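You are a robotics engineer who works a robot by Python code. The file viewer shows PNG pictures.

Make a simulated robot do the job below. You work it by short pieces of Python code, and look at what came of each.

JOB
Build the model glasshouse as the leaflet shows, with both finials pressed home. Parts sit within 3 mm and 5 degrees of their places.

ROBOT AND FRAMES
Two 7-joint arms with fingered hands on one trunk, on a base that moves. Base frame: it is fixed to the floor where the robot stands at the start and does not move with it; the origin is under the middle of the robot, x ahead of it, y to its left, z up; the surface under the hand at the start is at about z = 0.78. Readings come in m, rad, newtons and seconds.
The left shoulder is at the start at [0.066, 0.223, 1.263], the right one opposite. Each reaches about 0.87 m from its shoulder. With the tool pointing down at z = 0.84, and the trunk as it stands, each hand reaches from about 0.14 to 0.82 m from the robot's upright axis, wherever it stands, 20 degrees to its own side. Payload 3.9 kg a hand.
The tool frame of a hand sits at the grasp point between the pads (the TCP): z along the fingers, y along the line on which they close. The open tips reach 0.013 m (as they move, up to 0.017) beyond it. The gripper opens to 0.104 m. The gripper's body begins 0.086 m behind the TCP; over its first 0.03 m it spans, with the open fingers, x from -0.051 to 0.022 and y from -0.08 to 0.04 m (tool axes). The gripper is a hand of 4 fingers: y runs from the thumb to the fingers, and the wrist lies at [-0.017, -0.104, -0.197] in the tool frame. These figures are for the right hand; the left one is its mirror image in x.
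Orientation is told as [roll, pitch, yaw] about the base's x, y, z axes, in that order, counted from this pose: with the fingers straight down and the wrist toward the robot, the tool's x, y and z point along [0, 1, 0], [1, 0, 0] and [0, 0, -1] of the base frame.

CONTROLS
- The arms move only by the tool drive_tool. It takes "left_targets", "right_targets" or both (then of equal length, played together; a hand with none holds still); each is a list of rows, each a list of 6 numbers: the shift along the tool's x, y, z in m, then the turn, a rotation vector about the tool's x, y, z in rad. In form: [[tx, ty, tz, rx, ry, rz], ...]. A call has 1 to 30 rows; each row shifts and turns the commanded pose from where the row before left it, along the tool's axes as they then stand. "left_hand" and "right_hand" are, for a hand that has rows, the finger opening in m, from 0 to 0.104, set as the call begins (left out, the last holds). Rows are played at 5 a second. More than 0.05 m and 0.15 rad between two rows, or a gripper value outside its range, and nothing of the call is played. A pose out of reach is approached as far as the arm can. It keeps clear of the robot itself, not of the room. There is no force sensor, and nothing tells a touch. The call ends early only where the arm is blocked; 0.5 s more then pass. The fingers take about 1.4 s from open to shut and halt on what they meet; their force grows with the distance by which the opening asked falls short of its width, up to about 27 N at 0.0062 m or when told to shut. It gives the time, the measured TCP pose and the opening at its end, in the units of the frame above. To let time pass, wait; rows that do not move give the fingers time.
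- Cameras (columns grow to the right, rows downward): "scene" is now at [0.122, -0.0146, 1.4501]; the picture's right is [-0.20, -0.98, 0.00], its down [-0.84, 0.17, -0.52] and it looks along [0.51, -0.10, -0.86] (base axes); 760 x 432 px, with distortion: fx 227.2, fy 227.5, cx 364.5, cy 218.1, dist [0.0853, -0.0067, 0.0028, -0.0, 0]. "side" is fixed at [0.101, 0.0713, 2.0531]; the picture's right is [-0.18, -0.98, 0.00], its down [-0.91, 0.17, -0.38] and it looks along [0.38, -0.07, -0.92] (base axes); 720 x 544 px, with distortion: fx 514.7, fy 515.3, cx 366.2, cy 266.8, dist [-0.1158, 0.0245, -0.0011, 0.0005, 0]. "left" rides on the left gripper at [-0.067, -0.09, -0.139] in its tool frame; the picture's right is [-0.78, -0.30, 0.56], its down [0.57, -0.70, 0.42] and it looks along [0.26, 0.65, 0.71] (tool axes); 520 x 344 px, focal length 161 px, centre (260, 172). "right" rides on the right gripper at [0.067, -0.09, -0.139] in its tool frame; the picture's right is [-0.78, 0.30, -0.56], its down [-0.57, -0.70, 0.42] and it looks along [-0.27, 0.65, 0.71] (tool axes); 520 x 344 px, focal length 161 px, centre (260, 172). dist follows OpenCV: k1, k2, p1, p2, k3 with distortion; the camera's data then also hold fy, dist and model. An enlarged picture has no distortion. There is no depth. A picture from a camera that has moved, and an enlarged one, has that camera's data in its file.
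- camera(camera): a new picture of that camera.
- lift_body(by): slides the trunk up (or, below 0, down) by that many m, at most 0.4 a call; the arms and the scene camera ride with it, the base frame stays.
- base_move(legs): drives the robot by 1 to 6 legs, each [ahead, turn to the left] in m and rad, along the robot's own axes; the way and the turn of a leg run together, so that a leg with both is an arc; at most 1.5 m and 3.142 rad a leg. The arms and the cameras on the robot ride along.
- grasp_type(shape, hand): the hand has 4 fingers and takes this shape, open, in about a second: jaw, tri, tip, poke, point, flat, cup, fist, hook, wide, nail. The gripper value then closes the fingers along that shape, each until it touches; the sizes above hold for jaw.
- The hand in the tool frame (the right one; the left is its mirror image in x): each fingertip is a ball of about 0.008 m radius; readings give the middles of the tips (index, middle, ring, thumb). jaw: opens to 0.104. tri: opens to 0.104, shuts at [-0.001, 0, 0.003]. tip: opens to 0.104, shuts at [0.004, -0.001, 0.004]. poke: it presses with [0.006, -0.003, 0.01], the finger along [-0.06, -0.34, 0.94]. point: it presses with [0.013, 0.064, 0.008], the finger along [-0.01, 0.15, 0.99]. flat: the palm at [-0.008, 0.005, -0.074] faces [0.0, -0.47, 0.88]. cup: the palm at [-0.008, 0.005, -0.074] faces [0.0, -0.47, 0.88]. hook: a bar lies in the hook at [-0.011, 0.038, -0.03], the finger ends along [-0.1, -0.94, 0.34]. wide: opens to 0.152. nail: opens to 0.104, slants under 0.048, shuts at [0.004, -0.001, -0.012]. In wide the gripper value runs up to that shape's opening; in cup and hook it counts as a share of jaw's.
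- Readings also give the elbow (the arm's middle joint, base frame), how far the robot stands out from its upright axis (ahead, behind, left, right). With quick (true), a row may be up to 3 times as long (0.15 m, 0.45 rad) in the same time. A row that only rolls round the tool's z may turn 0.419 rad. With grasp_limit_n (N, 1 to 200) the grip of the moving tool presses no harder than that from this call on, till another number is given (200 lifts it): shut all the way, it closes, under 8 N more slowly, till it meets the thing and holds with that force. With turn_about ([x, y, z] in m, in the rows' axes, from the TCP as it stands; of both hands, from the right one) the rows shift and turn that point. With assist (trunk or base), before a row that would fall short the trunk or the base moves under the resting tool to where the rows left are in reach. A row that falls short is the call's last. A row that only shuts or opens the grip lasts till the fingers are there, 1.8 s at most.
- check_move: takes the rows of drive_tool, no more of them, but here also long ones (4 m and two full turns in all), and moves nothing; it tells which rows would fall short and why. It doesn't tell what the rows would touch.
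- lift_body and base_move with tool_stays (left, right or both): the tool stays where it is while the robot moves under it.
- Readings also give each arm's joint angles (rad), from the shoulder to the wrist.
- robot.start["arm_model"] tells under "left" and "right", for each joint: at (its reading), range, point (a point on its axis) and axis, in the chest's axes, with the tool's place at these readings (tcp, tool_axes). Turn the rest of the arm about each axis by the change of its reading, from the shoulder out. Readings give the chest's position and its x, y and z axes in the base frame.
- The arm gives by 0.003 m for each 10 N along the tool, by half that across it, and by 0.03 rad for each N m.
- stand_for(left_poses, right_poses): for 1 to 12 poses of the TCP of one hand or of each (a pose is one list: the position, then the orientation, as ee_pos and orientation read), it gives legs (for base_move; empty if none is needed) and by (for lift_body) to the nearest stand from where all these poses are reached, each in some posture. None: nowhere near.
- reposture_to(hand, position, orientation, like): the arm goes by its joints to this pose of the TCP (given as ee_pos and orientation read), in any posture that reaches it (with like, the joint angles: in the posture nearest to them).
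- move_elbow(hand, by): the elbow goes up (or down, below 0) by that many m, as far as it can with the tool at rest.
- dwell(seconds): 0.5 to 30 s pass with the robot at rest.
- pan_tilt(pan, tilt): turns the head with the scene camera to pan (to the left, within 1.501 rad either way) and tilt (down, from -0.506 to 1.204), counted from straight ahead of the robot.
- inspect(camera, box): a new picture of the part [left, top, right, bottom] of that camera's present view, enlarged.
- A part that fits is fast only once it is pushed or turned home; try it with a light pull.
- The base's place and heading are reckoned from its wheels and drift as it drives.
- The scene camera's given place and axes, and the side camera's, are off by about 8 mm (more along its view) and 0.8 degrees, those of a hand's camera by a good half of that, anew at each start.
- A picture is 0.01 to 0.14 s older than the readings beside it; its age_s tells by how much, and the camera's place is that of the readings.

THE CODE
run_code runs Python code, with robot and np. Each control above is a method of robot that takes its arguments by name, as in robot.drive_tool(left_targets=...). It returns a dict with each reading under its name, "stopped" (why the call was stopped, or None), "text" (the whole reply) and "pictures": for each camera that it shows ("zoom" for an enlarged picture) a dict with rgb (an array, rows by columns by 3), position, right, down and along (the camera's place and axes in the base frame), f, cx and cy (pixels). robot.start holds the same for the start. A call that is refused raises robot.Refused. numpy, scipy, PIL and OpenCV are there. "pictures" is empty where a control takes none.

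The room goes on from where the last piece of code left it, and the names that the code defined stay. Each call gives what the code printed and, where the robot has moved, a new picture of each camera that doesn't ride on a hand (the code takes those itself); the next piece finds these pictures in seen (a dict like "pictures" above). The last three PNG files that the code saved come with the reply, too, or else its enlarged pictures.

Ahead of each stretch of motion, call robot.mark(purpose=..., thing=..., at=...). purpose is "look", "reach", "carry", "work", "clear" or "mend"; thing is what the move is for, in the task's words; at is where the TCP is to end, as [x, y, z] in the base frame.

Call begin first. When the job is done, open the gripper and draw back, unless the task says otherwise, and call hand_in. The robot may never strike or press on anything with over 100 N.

Request:
begin()

```text
The code runs in /workdir/runs/start0.
clock: 0.0
left_ee_pos: [0.4522, 0.5291, 1.0677]
left_orientation: [0.0, -0.002, -0.001]
left_grip_width: 0.1037
left_shape: jaw
left_fingertips: [[-0.0121, 0.0593, 0.0032], [0.0101, 0.0601, 0.0038], [0.0348, 0.0597, 0.0001], [0.0006, -0.0604, 0.001]]
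left_joint angles: [-0.206, 0.939, 0.581, 2.033, 1.087, -1.45, 0.021]
left_elbow: [0.0438, 0.465, 1.1008]
right_ee_pos: [0.4658, -0.261, 1.104]
right_orientation: [-0.002, -0.001, 0.0]
right_grip_width: 0.1038
right_shape: jaw
right_fingertips: [[0.0116, 0.0591, 0.0032], [-0.011, 0.0598, 0.0036], [-0.0353, 0.0584, 0.0001], [0.0003, -0.0608, 0.0005]]
right_joint angles: [0.216, 0.51, -0.005, 2.48, 0.459, -1.955, 0.473]
right_elbow: [0.1611, -0.3574, 1.0215]
trunk travel left (down, up): [-0.715, 0.225]
robot x, y, heading: [-0.0006, -0.0013, 0.002]
stands out: [0.543, 0.235, 0.582, 0.431]
chest position: [0.0005, -0.0, 1.2619]
chest axes: [[1.0, 0.0, -0.0001], [0.0, 1.0, -0.0001], [0.0001, 0.0001, 1.0]]
head pan, tilt: [-0.202, 1.028]
at 0 s; pictures: scene, side
```

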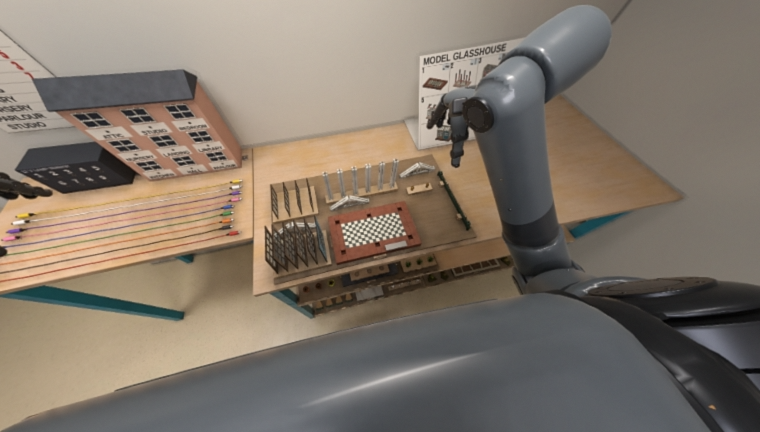

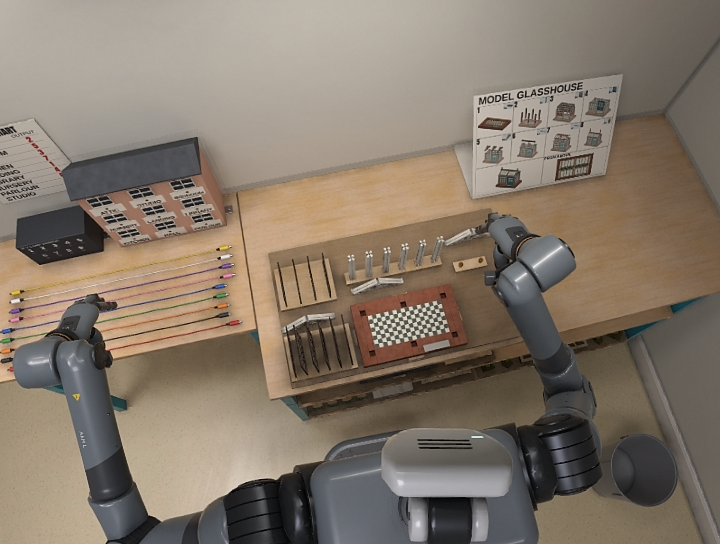

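```python
from PIL import Image
import cv2
def sv(p,name):
    Image.fromarray(np.asarray(p['rgb']).astype(np.uint8)).save(name)
def zoom(cam,box,name=None):
    r=robot.inspect(camera=cam,box=box)
    p=r['pictures']['zoom']
    if name: sv(p,name)
    return p
print(robot.start.keys())
p=zoom('side',[465,65,630,205],'a.png'); print({k:(v if k!='rgb' else v.shape) for k,v in p.items()})
p=zoom('side',[260,200,520,400],'b.png')
p=zoom('scene',[255,140,485,300],'c.png')
```

```text
dict_keys(['stopped', 'text', 'clock', 'left_ee_pos', 'left_orientation', 'left_grip_width', 'left_shape', 'left_fingertips', 'left_joint angles', 'left_elbow', 'right_ee_pos', 'right_orientation', 'right_grip_width', 'right_shape', 'right_fingertips', 'right_joint angles', 'right_elbow', 'trunk travel left (down, up)', 'robot x, y, heading', 'stands out', 'chest position', 'chest axes', 'head pan, tilt', 'pictures', 'arm_model'])
{'position': array([0.101 , 0.0713, 2.0531]), 'right': array([-0.1829, -0.9831,  0.    ]), 'down': array([-0.9086,  0.169 , -0.382 ]), 'along': array([ 0.3756, -0.0699, -0.9241]), 'f': 1887.3, 'cx': -329.2, 'cy': 773.8, 'age_s': 0.05, 'rgb': (546, 720, 3)}
at 0 s; pictures: a.png, b.png, c.png
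```

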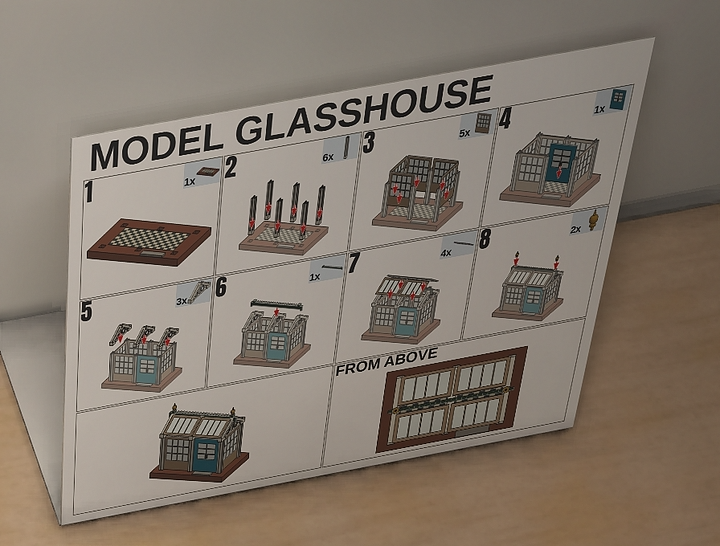

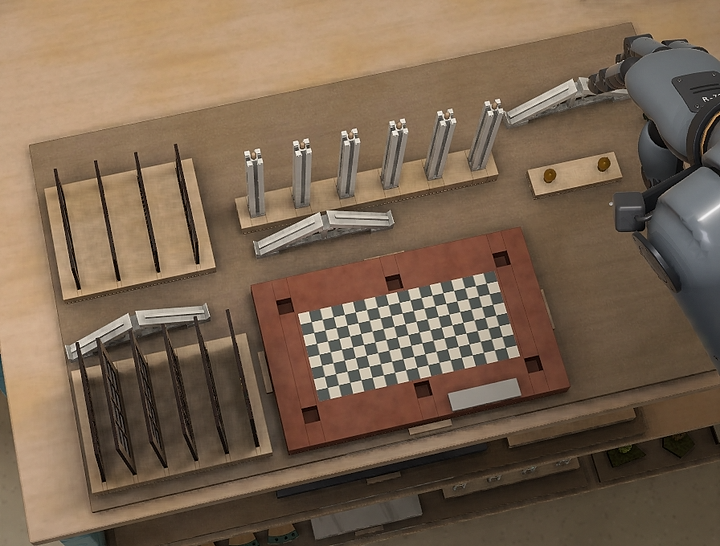

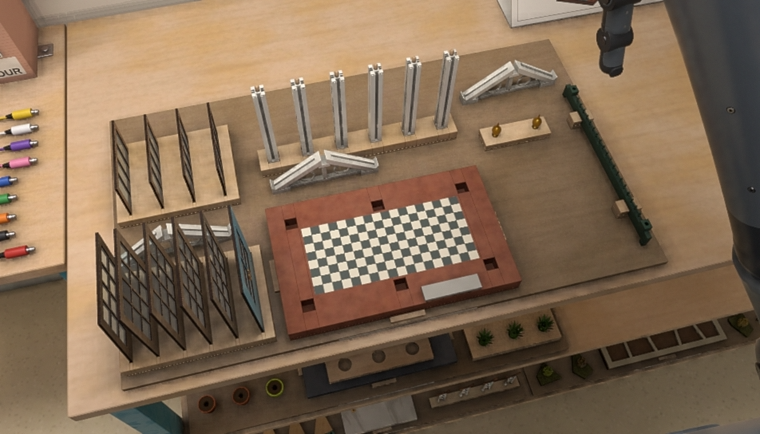

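```python
def grid(ims,cols,name):
    h=max(i.shape[0] for i in ims); w=max(i.shape[1] for i in ims)
    rows=(len(ims)+cols-1)//cols
    G=np.zeros((rows*h,cols*w,3),np.uint8)
    for k,i in enumerate(ims):
        G[(k//cols)*h:(k//cols)*h+i.shape[0],(k%cols)*w:(k%cols)*w+i.shape[1]]=i
    Image.fromarray(G).save(name)
ims=[zoom('side',b)['rgb'] for b in ([474,95,554,145],[545,82,625,132],[474,125,554,175],[545,112,625,162])]
grid(ims,2,'a.png')
ims=[zoom('side',b)['rgb'] for b in ([480,155,540,200],[540,145,605,190])]
grid(ims,2,'b.png')
```

```text
at 0 s; pictures: a.png, b.png
```

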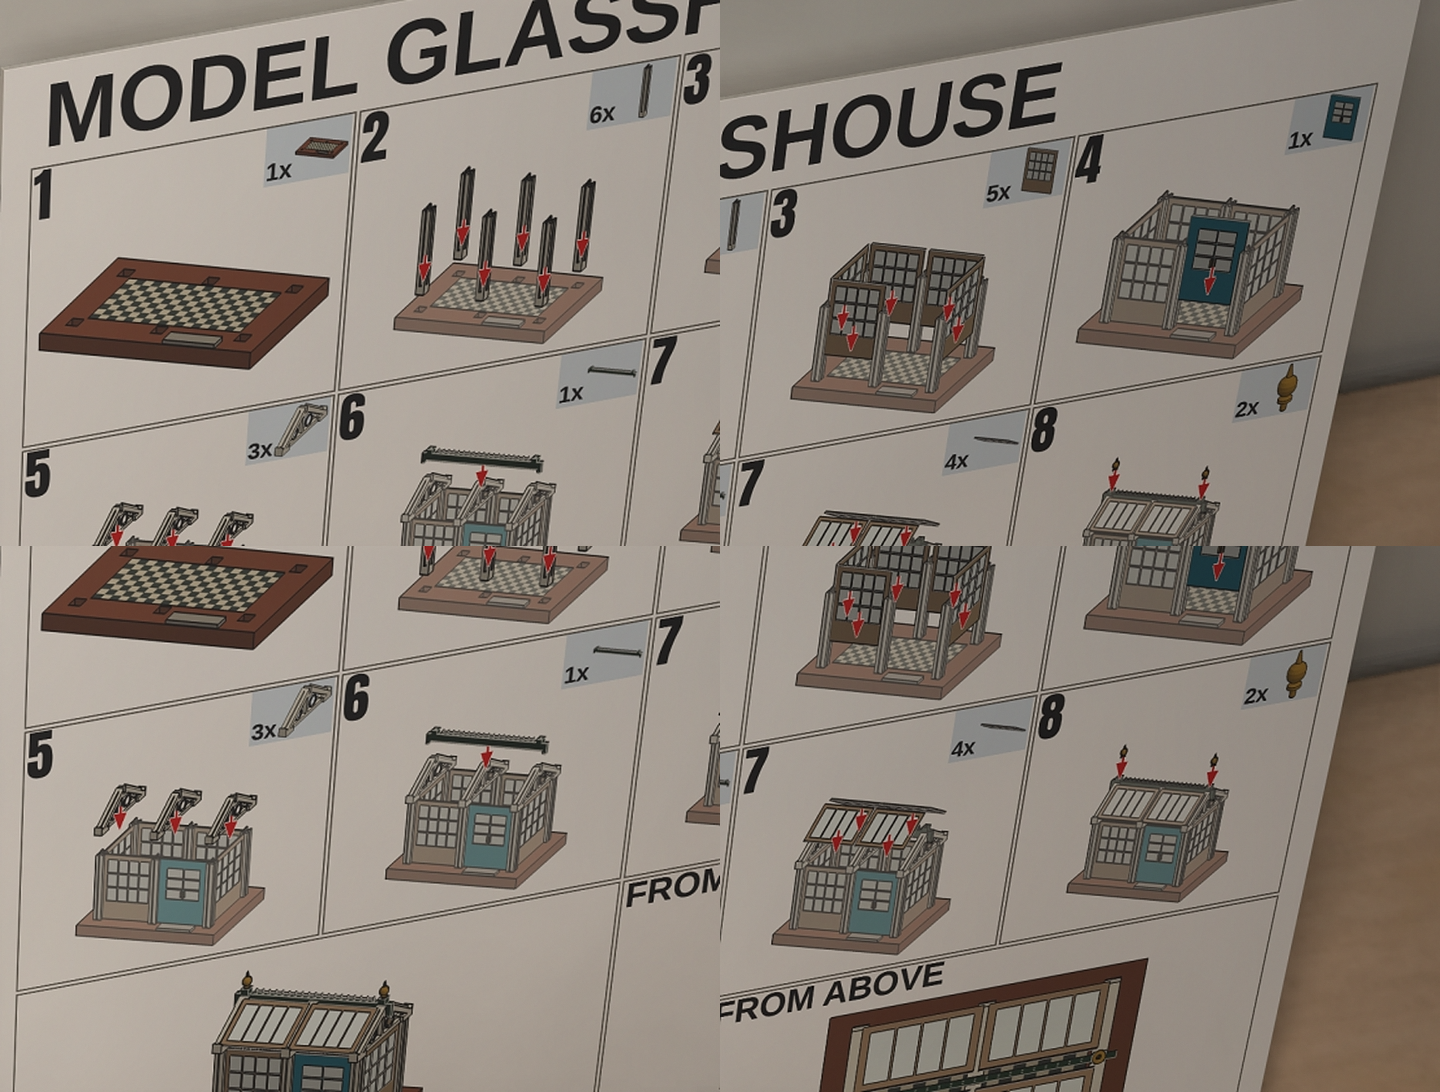

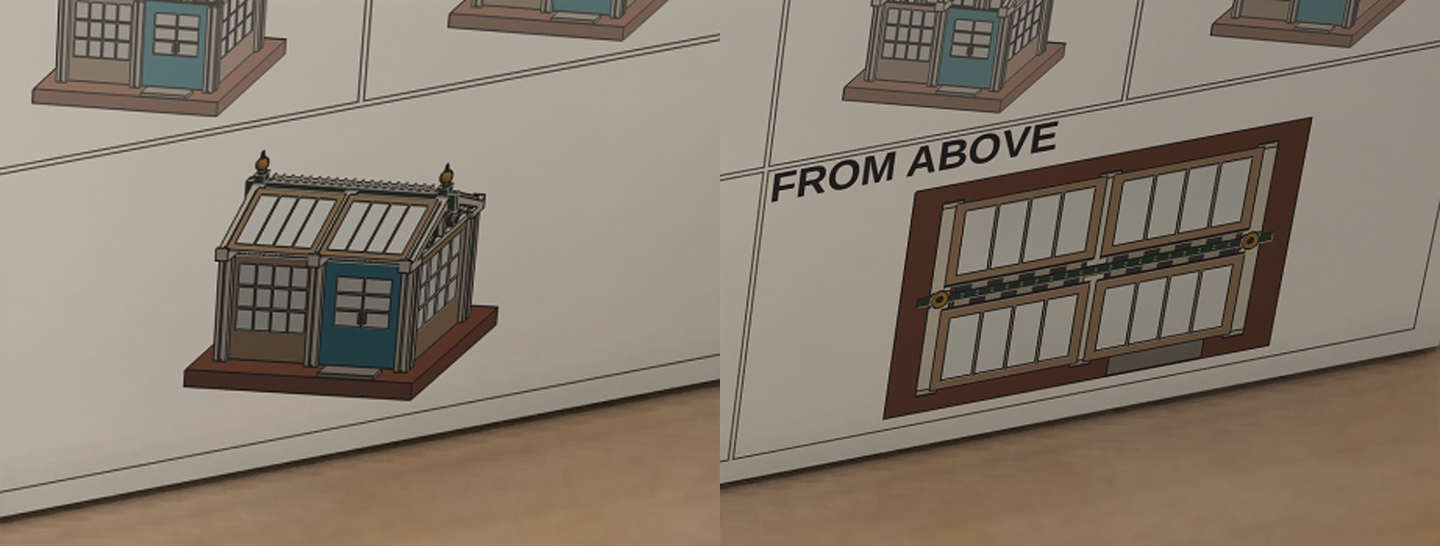

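```python
S={}
S['posts']=zoom('side',[340,220,460,310]); S['base']=zoom('side',[350,278,470,368]); S['walls']=zoom('side',[265,300,385,390]); S['roofs']=zoom('side',[265,240,385,330])
grid([S[k]['rgb'] for k in ['posts','base','walls','roofs']],2,'a.png')
C={}
C['posts']=zoom('scene',[315,150,415,210]); C['base']=zoom('scene',[320,198,440,268]); C['walls']=zoom('scene',[255,205,375,280]); C['right']=zoom('scene',[385,155,500,240])
grid([C[k]['rgb'] for k in C],2,'b.png')
for k in S: print(k,S[k]['f'],S[k]['rgb'].shape)
for k in C: print(k,C[k]['f'],C[k]['rgb'].shape)
```

```text
posts 3076.8 (546, 720, 3)
base 3060.6 (546, 720, 3)
walls 3053.7 (546, 720, 3)
roofs 3067.6 (546, 720, 3)
posts 1654.4 (434, 760, 3)
base 1417.6 (434, 760, 3)
walls 1326.2 (434, 760, 3)
right 1166.4 (434, 760, 3)
at 0 s; pictures: a.png, b.png
```

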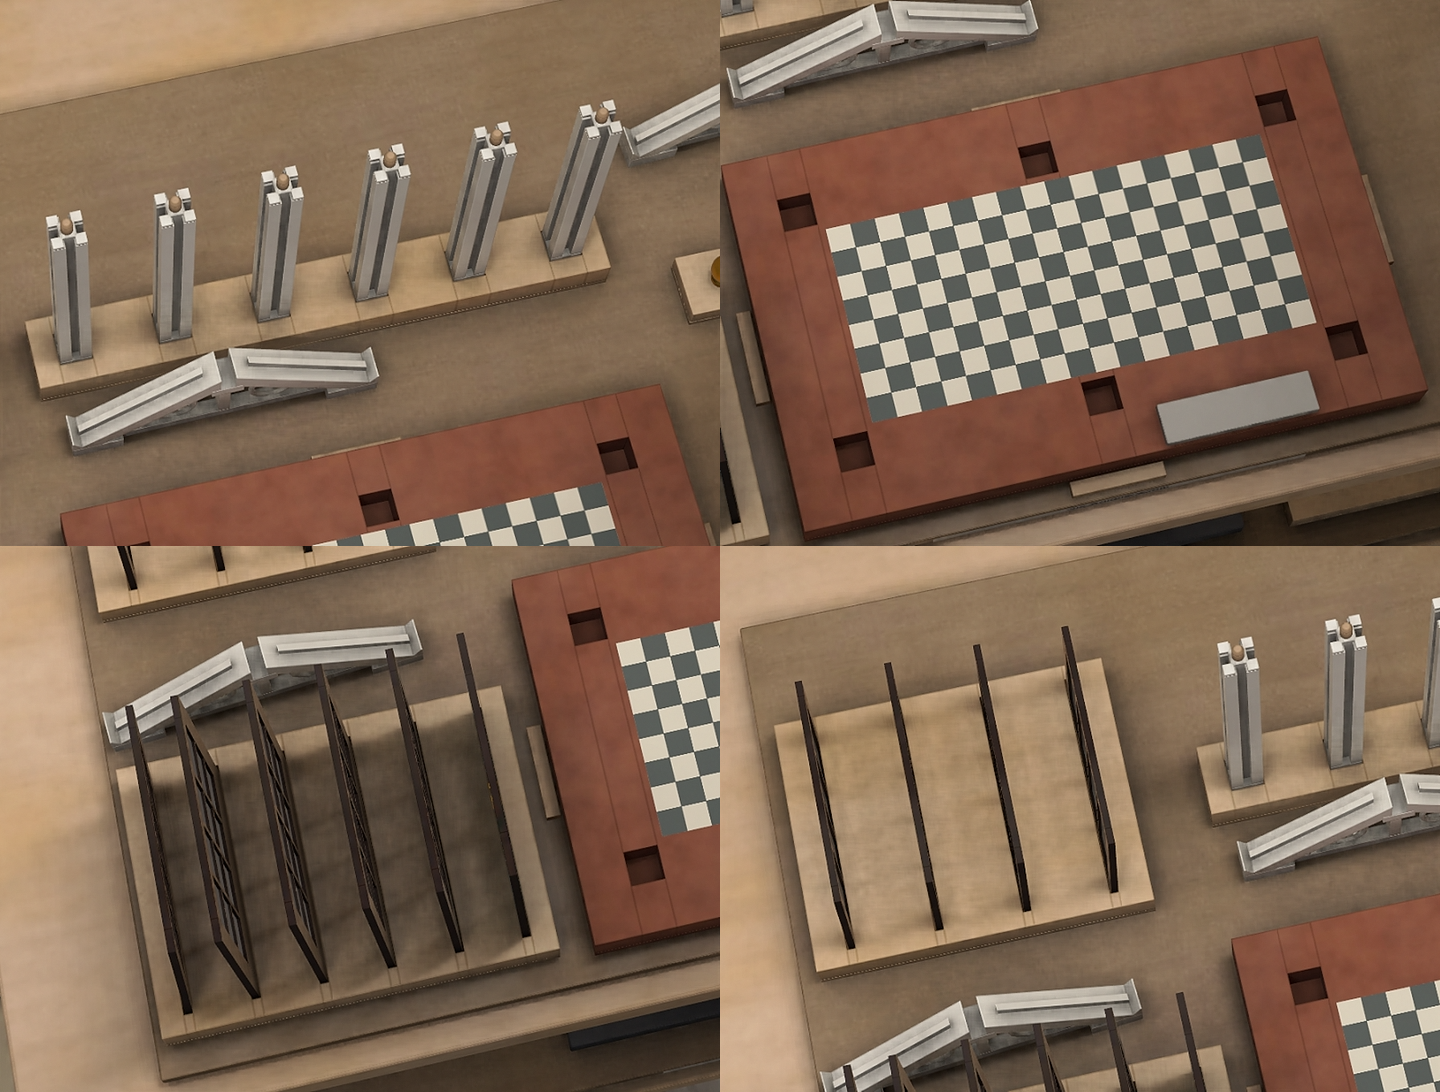

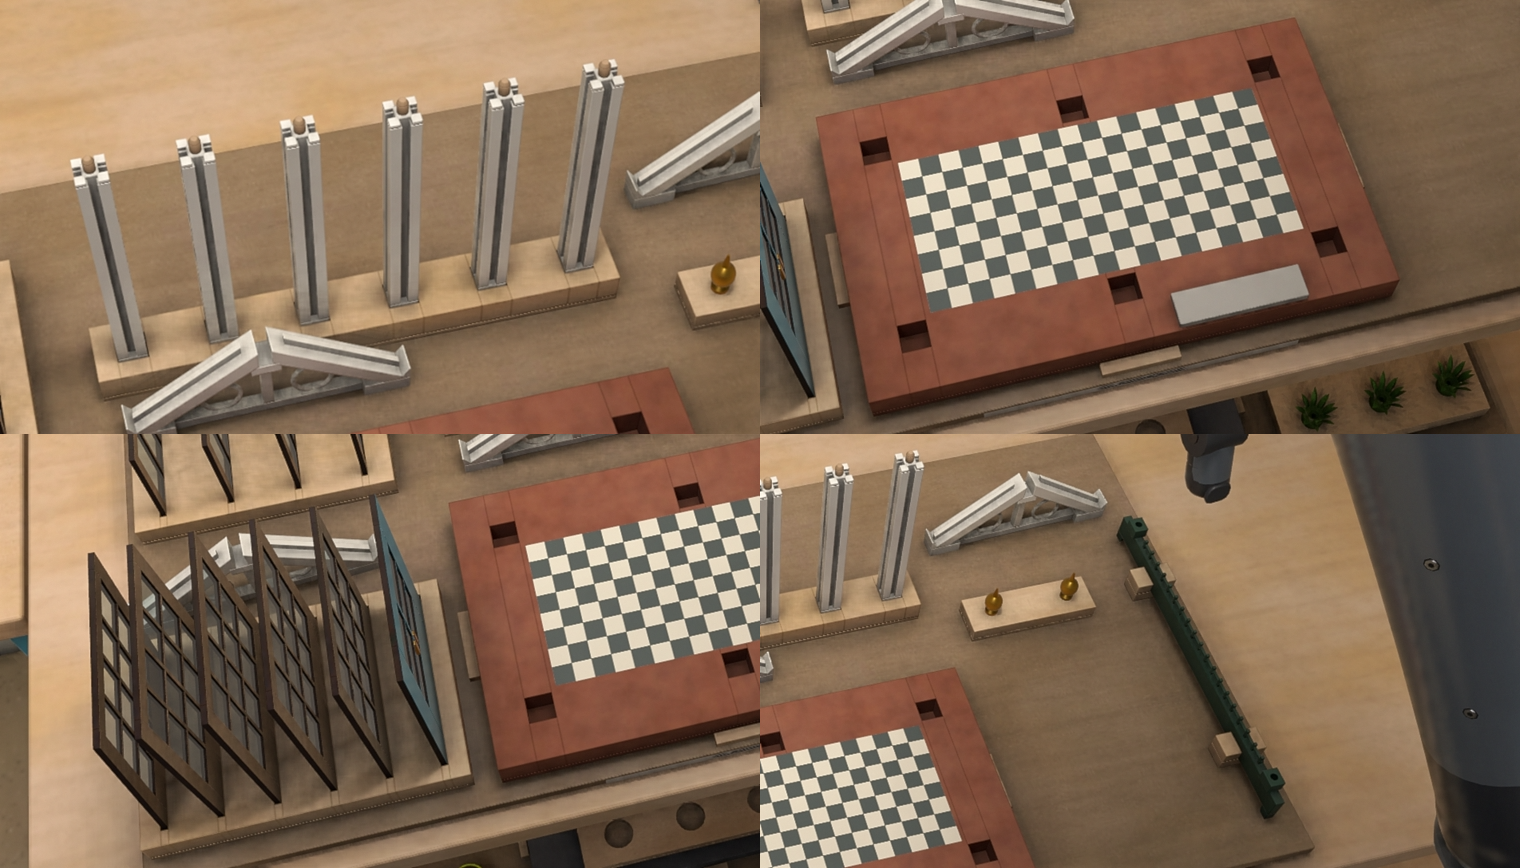

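```python
def cam(c):
    r=robot.camera(camera=c); return r['pictures'][c]
L0=cam('left'); R0=cam('right')
for p in (L0,R0): print({k:(v if k!='rgb' else v.shape) for k,v in p.items()})
grid([cv2.resize(L0['rgb'],None,fx=1.5,fy=1.5),cv2.resize(R0['rgb'],None,fx=1.5,fy=1.5)],2,'a.png')
for k,p in robot.start['pictures'].items(): print(k,{k:(v if k!='rgb' else v.shape) for k,v in p.items()})
print(robot.start['arm_model'])
```

```text
{'position': array([0.3626, 0.4624, 1.2082]), 'right': array([-0.2968, -0.7758, -0.5568]), 'down': array([-0.7004,  0.5732, -0.4252]), 'along': array([ 0.649 ,  0.2637, -0.7136]), 'f': 160.6, 'cx': 260.0, 'cy': 172.0, 'age_s': 0.046, 'rgb': (344, 520, 3)}
{'position': array([ 0.3776, -0.1928,  1.2419]), 'right': array([ 0.295 , -0.7759,  0.5577]), 'down': array([-0.7028, -0.5715, -0.4235]), 'along': array([ 0.6472, -0.267 , -0.7139]), 'f': 160.6, 'cx': 260.0, 'cy': 172.0, 'age_s': 0.018, 'rgb': (344, 520, 3)}
scene {'position': array([ 0.122 , -0.0146,  1.4501]), 'right': array([-2.004e-01, -9.797e-01,  1.000e-04]), 'down': array([-0.8392,  0.1716, -0.5161]), 'along': array([ 0.5056, -0.1035, -0.8565]), 'f': 227.2, 'cx': 364.5, 'cy': 218.1, 'fy': 227.5, 'dist': array([ 0.0853, -0.0067,  0.0028, -0.    ,  0.    ]), 'model': 'radial', 'age_s': 0.037, 'rgb': (432, 760, 3)}
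right {'position': array([ 0.3776, -0.1928,  1.2419]), 'right': array([ 0.295 , -0.7759,  0.5577]), 'down': array([-0.7028, -0.5715, -0.4235]), 'along': array([ 0.6472, -0.267 , -0.7139]), 'f': 160.6, 'cx': 260.0, 'cy': 172.0, 'age_s': 0.018, 'rgb': (344, 520, 3)}
left {'position': array([0.3626, 0.4624, 1.2082]), 'right': array([-0.2968, -0.7758, -0.5568]), 'down': array([-0.7004,  0.5732, -0.4252]), 'along': array([ 0.649 ,  0.2637, -0.7136]), 'f': 160.6, 'cx': 260.0, 'cy': 172.0, 'age_s': 0.046, 'rgb': (344, 520, 3)}
side {'position': array([0.101 , 0.0713, 2.0531]), 'right': array([-0.1829, -0.9831,  0.    ]), 'down': array([-0.9086,  0.169 , -0.382 ]), 'along': array([ 0.3756, -0.0699, -0.9241]), 'f': 514.7, 'cx': 366.2, 'cy': 266.8, 'fy': 515.3, 'dist': array([-0.1158,  0.0245, -0.0011,  0.0005,  0.    ]), 'model': 'radial', 'age_s': 0.05, 'rgb': (544, 720, 3)}
{'left': {'at': [-0.20665, 0.93899, 0.58189, 2.03348, 1.08682, -1.44967, 0.02042], 'range': [[-1.15192, 2.96706], [-0.40143, 2.56563], [-2.56563, 2.56563], [0.03491, 2.51327], [-2.86234, 2.86234], [-2.00713, 2.00713], [-3.00197, 3.00197]], 'point': [[0.0698, 0.1534, 0.0001], [0.0656, 0.2228, 0.0005], [0.0514, 0.2924, -0.0493], [0.0444, 0.466, -0.1574], [0.1461, 0.4901, -0.1144], [0.3477, 0.5469, 0.0024], [0.3808, 0.5469, -0.0415]], 'axis': [[0.0, -0.9553, -0.2956], [0.9787, 0.0607, -0.1959], [0.1646, -0.802, 0.5742], [0.4358, -0.4631, -0.7718], [-0.8653, 0.0204, -0.5008], [-0.0165, -0.9998, -0.0123], [-0.6018, 0.0001, 0.7986]], 'slides': [False, False, False, False, False, False, False], 'tcp': [0.4521, 0.5301, -0.1942], 'tool_axes': [[0.0001, 1.0, 0.0], [1.0, -0.0001, 0.0], [0.0, 0.0, -1.0]]}, 'right': {'at': [0.21694, 0.50981, -0.00541, 2.48046, 0.45902, -1.95529, 0.47229], 'range': [[-1.15192, 2.96706], [-0.40143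, 2.56563], [-2.56563, 2.56563], [0.03491, 2.51327], [-2.86234, 2.86234], [-2.00713, 2.00713], [-3.00197, 3.00197]], 'point': [[0.0698, -0.1537, 0.0001], [0.0743, -0.223, 0.0005], [0.0925, -0.2648, -0.0733], [0.1643, -0.3601, -0.2395], [0.2384, -0.3213, -0.1634], [0.3612, -0.2784, 0.038], [0.3943, -0.2784, -0.0059]], 'axis': [[0.0, -0.9554, 0.2954], [-0.9765, -0.0636, -0.2057], [0.2106, -0.4811, -0.851], [-0.0396, -0.874, 0.4843], [0.4336, 0.4217, 0.7964], [0.3633, -0.8906, 0.2737], [0.6018, 0.0001, -0.7986]], 'slides': [False, False, False, False, False, False, False], 'tcp': [0.4657, -0.2616, -0.1586], 'tool_axes': [[0.0001, 1.0, 0.0001], [1.0, -0.0001, 0.0], [0.0, 0.0001, -1.0]]}}
at 0 s; pictures: a.png
```

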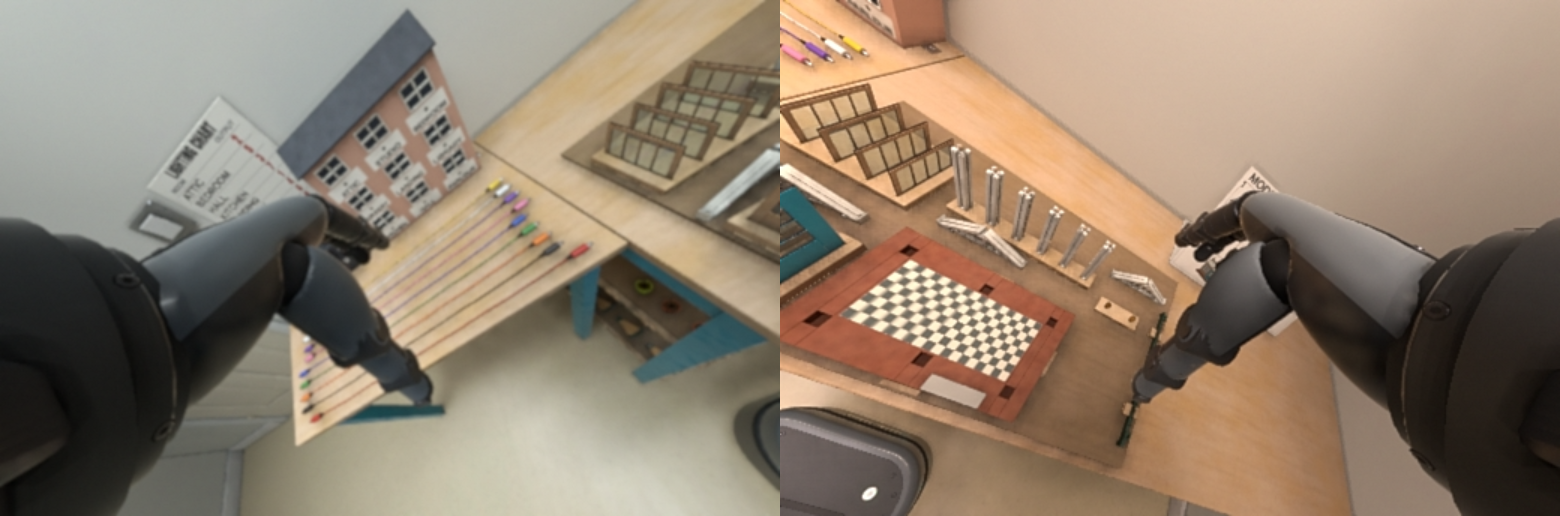

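```python
import pickle
from scipy.spatial.transform import Rotation as Rot
from scipy.optimize import least_squares
def camR(p): return np.array([p['right'],p['down'],p['along']]).T
def proj(p,P):
    P=np.atleast_2d(P); q=(P-p['position'])@camR(p)
    return np.c_[p['f']*q[:,0]/q[:,2]+p['cx'],p['f']*q[:,1]/q[:,2]+p['cy']]
def ray(p,uv):
    d=camR(p)@np.array([(uv[0]-p['cx'])/p['f'],(uv[1]-p['cy'])/p['f'],1]); return d/np.linalg.norm(d)
def onz(p,uv,z):
    d=ray(p,uv); return p['position']+d*(z-p['position'][2])/d[2]
def tri(obs):
    A=np.zeros((3,3));b=np.zeros(3)
    for p,uv in obs:
        d=ray(p,uv);M=np.eye(3)-np.outer(d,d);A+=M;b+=M@p['position']
    X=np.linalg.solve(A,b)
    return X,[float(np.linalg.norm(np.cross(X-p['position'],ray(p,uv)))) for p,uv in obs]
np.set_printoptions(precision=4,suppress=True,linewidth=160)
Rb=zoom('right',[20,140,210,290])
sv(Rb,'a.png')
for nm,p in [('S',S['base']),('C',C['base']),('R',Rb)]:
    g=cv2.cvtColor(p['rgb'],cv2.COLOR_RGB2GRAY)
    for sz in [(17,7),(16,7),(15,7),(18,7),(17,8),(16,8)]:
        ok,c=cv2.findChessboardCornersSB(g,sz,flags=cv2.CALIB_CB_EXHAUSTIVE|cv2.CALIB_CB_ACCURACY)
        if ok: print(nm,sz,c[0],c[-1])
print({k:(v if k!='rgb' else v.shape) for k,v in Rb.items()})
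```

```text
S (17, 7) [[135.4026 246.9055]] [[564.4725 303.8017]]
C (17, 7) [[161.7505 175.9575]] [[516.1069 214.0747]]
R (17, 7) [[336.3948 244.5918]] [[196.8398  91.4045]]
{'position': array([ 0.3776, -0.1928,  1.2419]), 'right': array([ 0.295 , -0.7759,  0.5577]), 'down': array([-0.7028, -0.5715, -0.4235]), 'along': array([ 0.6472, -0.267 , -0.7139]), 'f': 368.4, 'cx': 592.5, 'cy': 73.4, 'age_s': 0.018, 'rgb': (344, 520, 3)}
at 0 s; pictures: a.png
```

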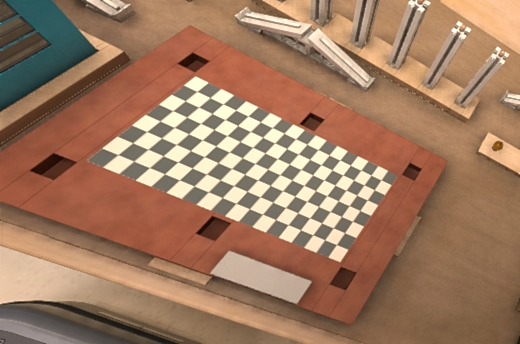

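```python
def chk(p):
    g=cv2.cvtColor(p['rgb'],cv2.COLOR_RGB2GRAY)
    ok,c=cv2.findChessboardCornersSB(g,(17,7),flags=cv2.CALIB_CB_EXHAUSTIVE|cv2.CALIB_CB_ACCURACY)
    if not ok: return None
    c=c.reshape(7,17,2).astype(float)+0.5
    W=np.array([[onz(p,c[i,j],0.8) for j in range(17)] for i in range(7)])
    if W[0,0,1]>W[0,-1,1]: c=c[:,::-1];W=W[:,::-1]
    if W[0,0,0]>W[-1,0,0]: c=c[::-1]
    return c   # i along +x, j along +y
cS,cC,cR=chk(S['base']),chk(C['base']),chk(Rb)
for i,j in [(0,0),(0,16),(6,0),(6,16),(3,8)]:
    print(tri([(S['base'],cS[i,j]),(C['base'],cC[i,j]),(Rb,cR[i,j])]))
def corr(p,dp,dr):
    q=dict(p);R=camR(p)
    q['position']=p['position']+R@dp
    R2=R@Rot.from_rotvec(dr).as_matrix()
    q['right'],q['down'],q['along']=R2.T
    return q
def Rz(a): return Rot.from_euler('z',a).as_matrix()
I,J=np.meshgrid(np.arange(7)-3,np.arange(17)-8,indexing='ij')
def chkP(b):
    P=np.c_[I.ravel()*b[4],J.ravel()*b[5],np.zeros(I.size)]
    return P@Rz(b[3]).T+b[:3]
def res(x):
    r=[];P=chkP(x[:6])
    for k,(p,c,sp,sr) in enumerate([(S['base'],cS,.006,.010),(C['base'],cC,.006,.010),(Rb,cR,.003,.005)]):
        e=x[6+6*k:12+6*k]
        r+= [((proj(corr(p,e[:3],e[3:]),P)-c.reshape(-1,2))/0.3).ravel(), e[:3]/sp,e[3:]/sr]
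    return np.concatenate(r)
s=least_squares(res,np.r_[.4,-.05,.8,0,.01,.01,np.zeros(18)],x_scale='jac')
print(s.x[:6],s.x[6:].reshape(3,6),np.sqrt(np.mean(s.fun**2)))
print(np.sqrt(np.diag(np.linalg.inv(s.jac.T@s.jac))))
```

```text
(array([ 0.4109, -0.1881,  0.8267]), [0.010283711126894602, 0.005898984851689437, 0.00465446102887194])
(array([ 0.4071, -0.0216,  0.8154]), [0.010488502246864673, 0.008239649543324866, 0.002686677095338336])
(array([ 0.471 , -0.1847,  0.8337]), [0.009945749469017226, 0.004847833286103603, 0.005403789139435067])
(array([ 0.4698, -0.0194,  0.8182]), [0.010707460027778011, 0.008016015805011193, 0.0033082580953907245])
(array([ 0.4402, -0.1044,  0.8219]), [0.01054214949336684, 0.007055668377579338, 0.0039691560344303255])
[ 0.4435 -0.1053  0.808   0.0393  0.0107  0.0106] [[-0.002  -0.0004  0.0004  0.0063  0.005   0.0006]
 [ 0.0021 -0.0021 -0.0014 -0.017  -0.0067  0.0002]
 [-0.0005  0.0004  0.0001 -0.0021 -0.0004 -0.0014]] 0.30803783029951204
[0.0031 0.0026 0.0051 0.004  0.0001 0.0001 0.0038 0.0035 0.0055 0.0026 0.0026 0.0038 0.0028 0.0029 0.0027 0.002  0.0025 0.0035 0.0025 0.0026 0.0028 0.0034
 0.0032 0.0032]
at 0 s; pictures: none, as the robot has not moved
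```

```python
CAL={'side':s.x[6:12].copy(),'scene':s.x[12:18].copy(),'right':s.x[18:24].copy(),'left':np.zeros(6)}
BASE=s.x[:6].copy()
for d,c in ((S,'side'),(C,'scene')):
    for k in d: d[k]['cam']=c
Rb['cam']='right';R0['cam']='right';L0['cam']='left'
def zoom(cam,box,name=None):
    r=robot.inspect(camera=cam,box=[float(v) for v in box])
    p=r['pictures']['zoom']; p['cam']=cam
    if name: sv(p,name)
    return p
def cc(p): e=CAL[p['cam']]; return corr(p,e[:3],e[3:])
def toB(P): return (np.asarray(P)-BASE[:3])@Rz(BASE[3])
def frB(P): return np.asarray(P)@Rz(BASE[3]).T+BASE[:3]
p=cc(S['base'])
for uv in [(77.5,211.5),(317.5,160),(555,108),(134,452),(382,395.5),(626,340.5),(58,201),(90,192),(97,222),(65,231),(598,37),(707,390),(84,531),(0,166)]:
    print(uv,toB(onz(p,uv,BASE[2])))
print('posts')
ps=cc(S['posts']);pc=cc(C['posts'])
for a,b in [((66,225),(89,164)),((175,202),(194,144)),((282,179),(299,125)),((390,157),(402,105)),((496,135),(504,86)),((602,114),(605,67))]:
    X,e=tri([(ps,a),(pc,b)]);print(X,toB(X),e)
for a,b in [((76,361),(133,358)),((175,340),(224,340)),((274,319),(315,322)),((372,298),(404,304)),((469,278),(492,287)),((566,257),(579,269))]:
    X,e=tri([(ps,a),(pc,b)]);print(X,toB(X),e)
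print('walls')
ps=cc(S['walls']);pc=cc(C['walls'])
for a,b in [((460,634-546),(374,497-434)),((515,877-546),(402,680-434)),((526,936-546),(443,763-434)),((129,706-546),(92,554-434)),((177,958-546),(97,749-434)),((188,1012-546),(164,827-434))]:
    X,e=tri([(ps,a),(pc,b)]);print(X,toB(X),e)
```

```text
(77.5, 211.5) [ 0.0533  0.1056 -0.    ]
(317.5, 160) [ 0.0529  0.0003 -0.    ]
(555, 108) [ 0.0529 -0.1055 -0.    ]
(134, 452) [-0.053   0.1059 -0.    ]
(382, 395.5) [-0.0528  0.     -0.    ]
(626, 340.5) [-0.0528 -0.1056 -0.    ]
(58, 201) [ 0.0597  0.1127 -0.    ]
(90, 192) [ 0.0605  0.0985 -0.    ]
(97, 222) [ 0.0469  0.0986 -0.    ]
(65, 231) [ 0.046   0.1127 -0.    ]
(598, 37) [ 0.0803 -0.133  -0.    ]
(707, 390) [-0.0806 -0.1323 -0.    ]
(84, 531) [-0.0802  0.1332 -0.    ]
(0, 166) [ 0.0805  0.1335 -0.    ]
posts
[0.5964 0.0116 0.9315] [0.1574 0.1108 0.1235] [6.90843179075003e-05, 6.908431790753002e-05]
[ 0.598  -0.0327  0.932 ] [0.1573 0.0665 0.1241] [0.0002493451391150389, 0.000249345139114996]
[ 0.6008 -0.0771  0.9306] [0.1583 0.022  0.1226] [7.373876820692951e-05, 7.373876820696075e-05]
[ 0.6017 -0.1215  0.9319] [ 0.1575 -0.0224  0.124 ] [0.00020278244376533574, 0.00020278244376531132]
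[ 0.6034 -0.1658  0.932 ] [ 0.1575 -0.0668  0.124 ] [3.344326254247313e-05, 3.3443262542435686e-05]
[ 0.6042 -0.21    0.9333] [ 0.1564 -0.1109  0.1253] [8.944446504557836e-05, 8.944446504557696e-05]
[0.5883 0.0115 0.8032] [ 0.1493  0.111  -0.0048] [8.132047847682209e-05, 8.132047847685602e-05]
[ 0.5901 -0.0327  0.803 ] [ 0.1493  0.0668 -0.0049] [2.103986731500023e-05, 2.1039867315001648e-05]
[ 0.592  -0.0773  0.8027] [ 0.1495  0.0221 -0.0053] [2.869185224091505e-05, 2.8691852240894945e-05]
[ 0.5938 -0.1217  0.8027] [ 0.1496 -0.0223 -0.0052] [1.9851158014201797e-05, 1.9851158014191677e-05]
[ 0.5954 -0.1659  0.8025] [ 0.1494 -0.0665 -0.0055] [4.430598718166699e-05, 4.4305987181697834e-05]
[ 0.5972 -0.2103  0.803 ] [ 0.1495 -0.1109 -0.005 ] [1.5110317798503102e-05, 1.5110317798501271e-05]
walls
[0.4667 0.0578 0.909 ] [0.0296 0.162  0.1011] [0.00016346025619842422, 0.00016346025619848412]
[0.3664 0.0533 0.9167] [-0.0707  0.1615  0.1088] [0.00041058864798600863, 0.00041058864798616714]
[0.3667 0.0514 0.8082] [-0.0706  0.1596  0.0002] [0.00017931875407775793, 0.0001793187540778184]
[0.4608 0.1885 0.9113] [0.0289 0.2929 0.1034] [1.836657031191921e-05, 1.8366570311861742e-05]
[0.359  0.1819 0.9203] [-0.0731  0.2903  0.1124] [0.0005562725178182042, 0.0005562725178180505]
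[0.3624 0.1916 0.8048] [-0.0693  0.2999 -0.0031] [0.0003722748611178503, 0.0003722748611178504]
at 0 s; pictures: none, as the robot has not moved
```

```python
def look(camn,P,w,base_pic=None):
    """zoom on world point P, box width w px of the native picture"""
    p=robot.camera(camera=camn)['pictures'][camn] if base_pic is None else base_pic
    p=dict(p);p['cam']=camn;q=cc(p)
    v=(np.asarray(P)-q['position'])@camR(q);x,y=v[0]/v[2],v[1]/v[2]
    if 'dist' in p:
        k1,k2,p1,p2,_=p['dist'];r2=x*x+y*y;g=1+k1*r2+k2*r2*r2
        x,y=x*g+2*p1*x*y+p2*(r2+2*x*x),y*g+p1*(r2+2*y*y)+2*p2*x*y
    u,vv=p['f']*x+p['cx'],p.get('fy',p['f'])*y+p['cy']
    H,W=p['rgb'].shape[:2];h=w*H/W
    u=np.clip(u,w/2,W-w/2);vv=np.clip(vv,h/2,H-h/2)
    return zoom(camn,[u-w/2,vv-h/2,u+w/2,vv+h/2])
a=look('side',[0.60,-0.08,0.93],40);b=look('side',[0.545,-0.02,0.82],60);c=look('scene',[0.545,-0.02,0.82],60);d=look('scene',[0.60,-0.08,0.93],40)
grid([a['rgb'],b['rgb'],d['rgb'],c['rgb']],2,'a.png')
a=look('scene',[0.56,-0.28,0.81],50);b=look('scene',[0.47,-0.375,0.81],130);c=look('right',[0.56,-0.28,0.81],60);d=look('right',[0.62,-0.29,0.82],60)
grid([a['rgb'],b['rgb'],c['rgb'],d['rgb']],2,'b.png')
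a=look('scene',[0.4658,-0.261,1.15],200);b=look('side',[0.4522,0.529,1.1],120)
grid([a['rgb'],b['rgb']],2,'c.png')
```

```text
at 0 s; pictures: a.png, b.png, c.png
```

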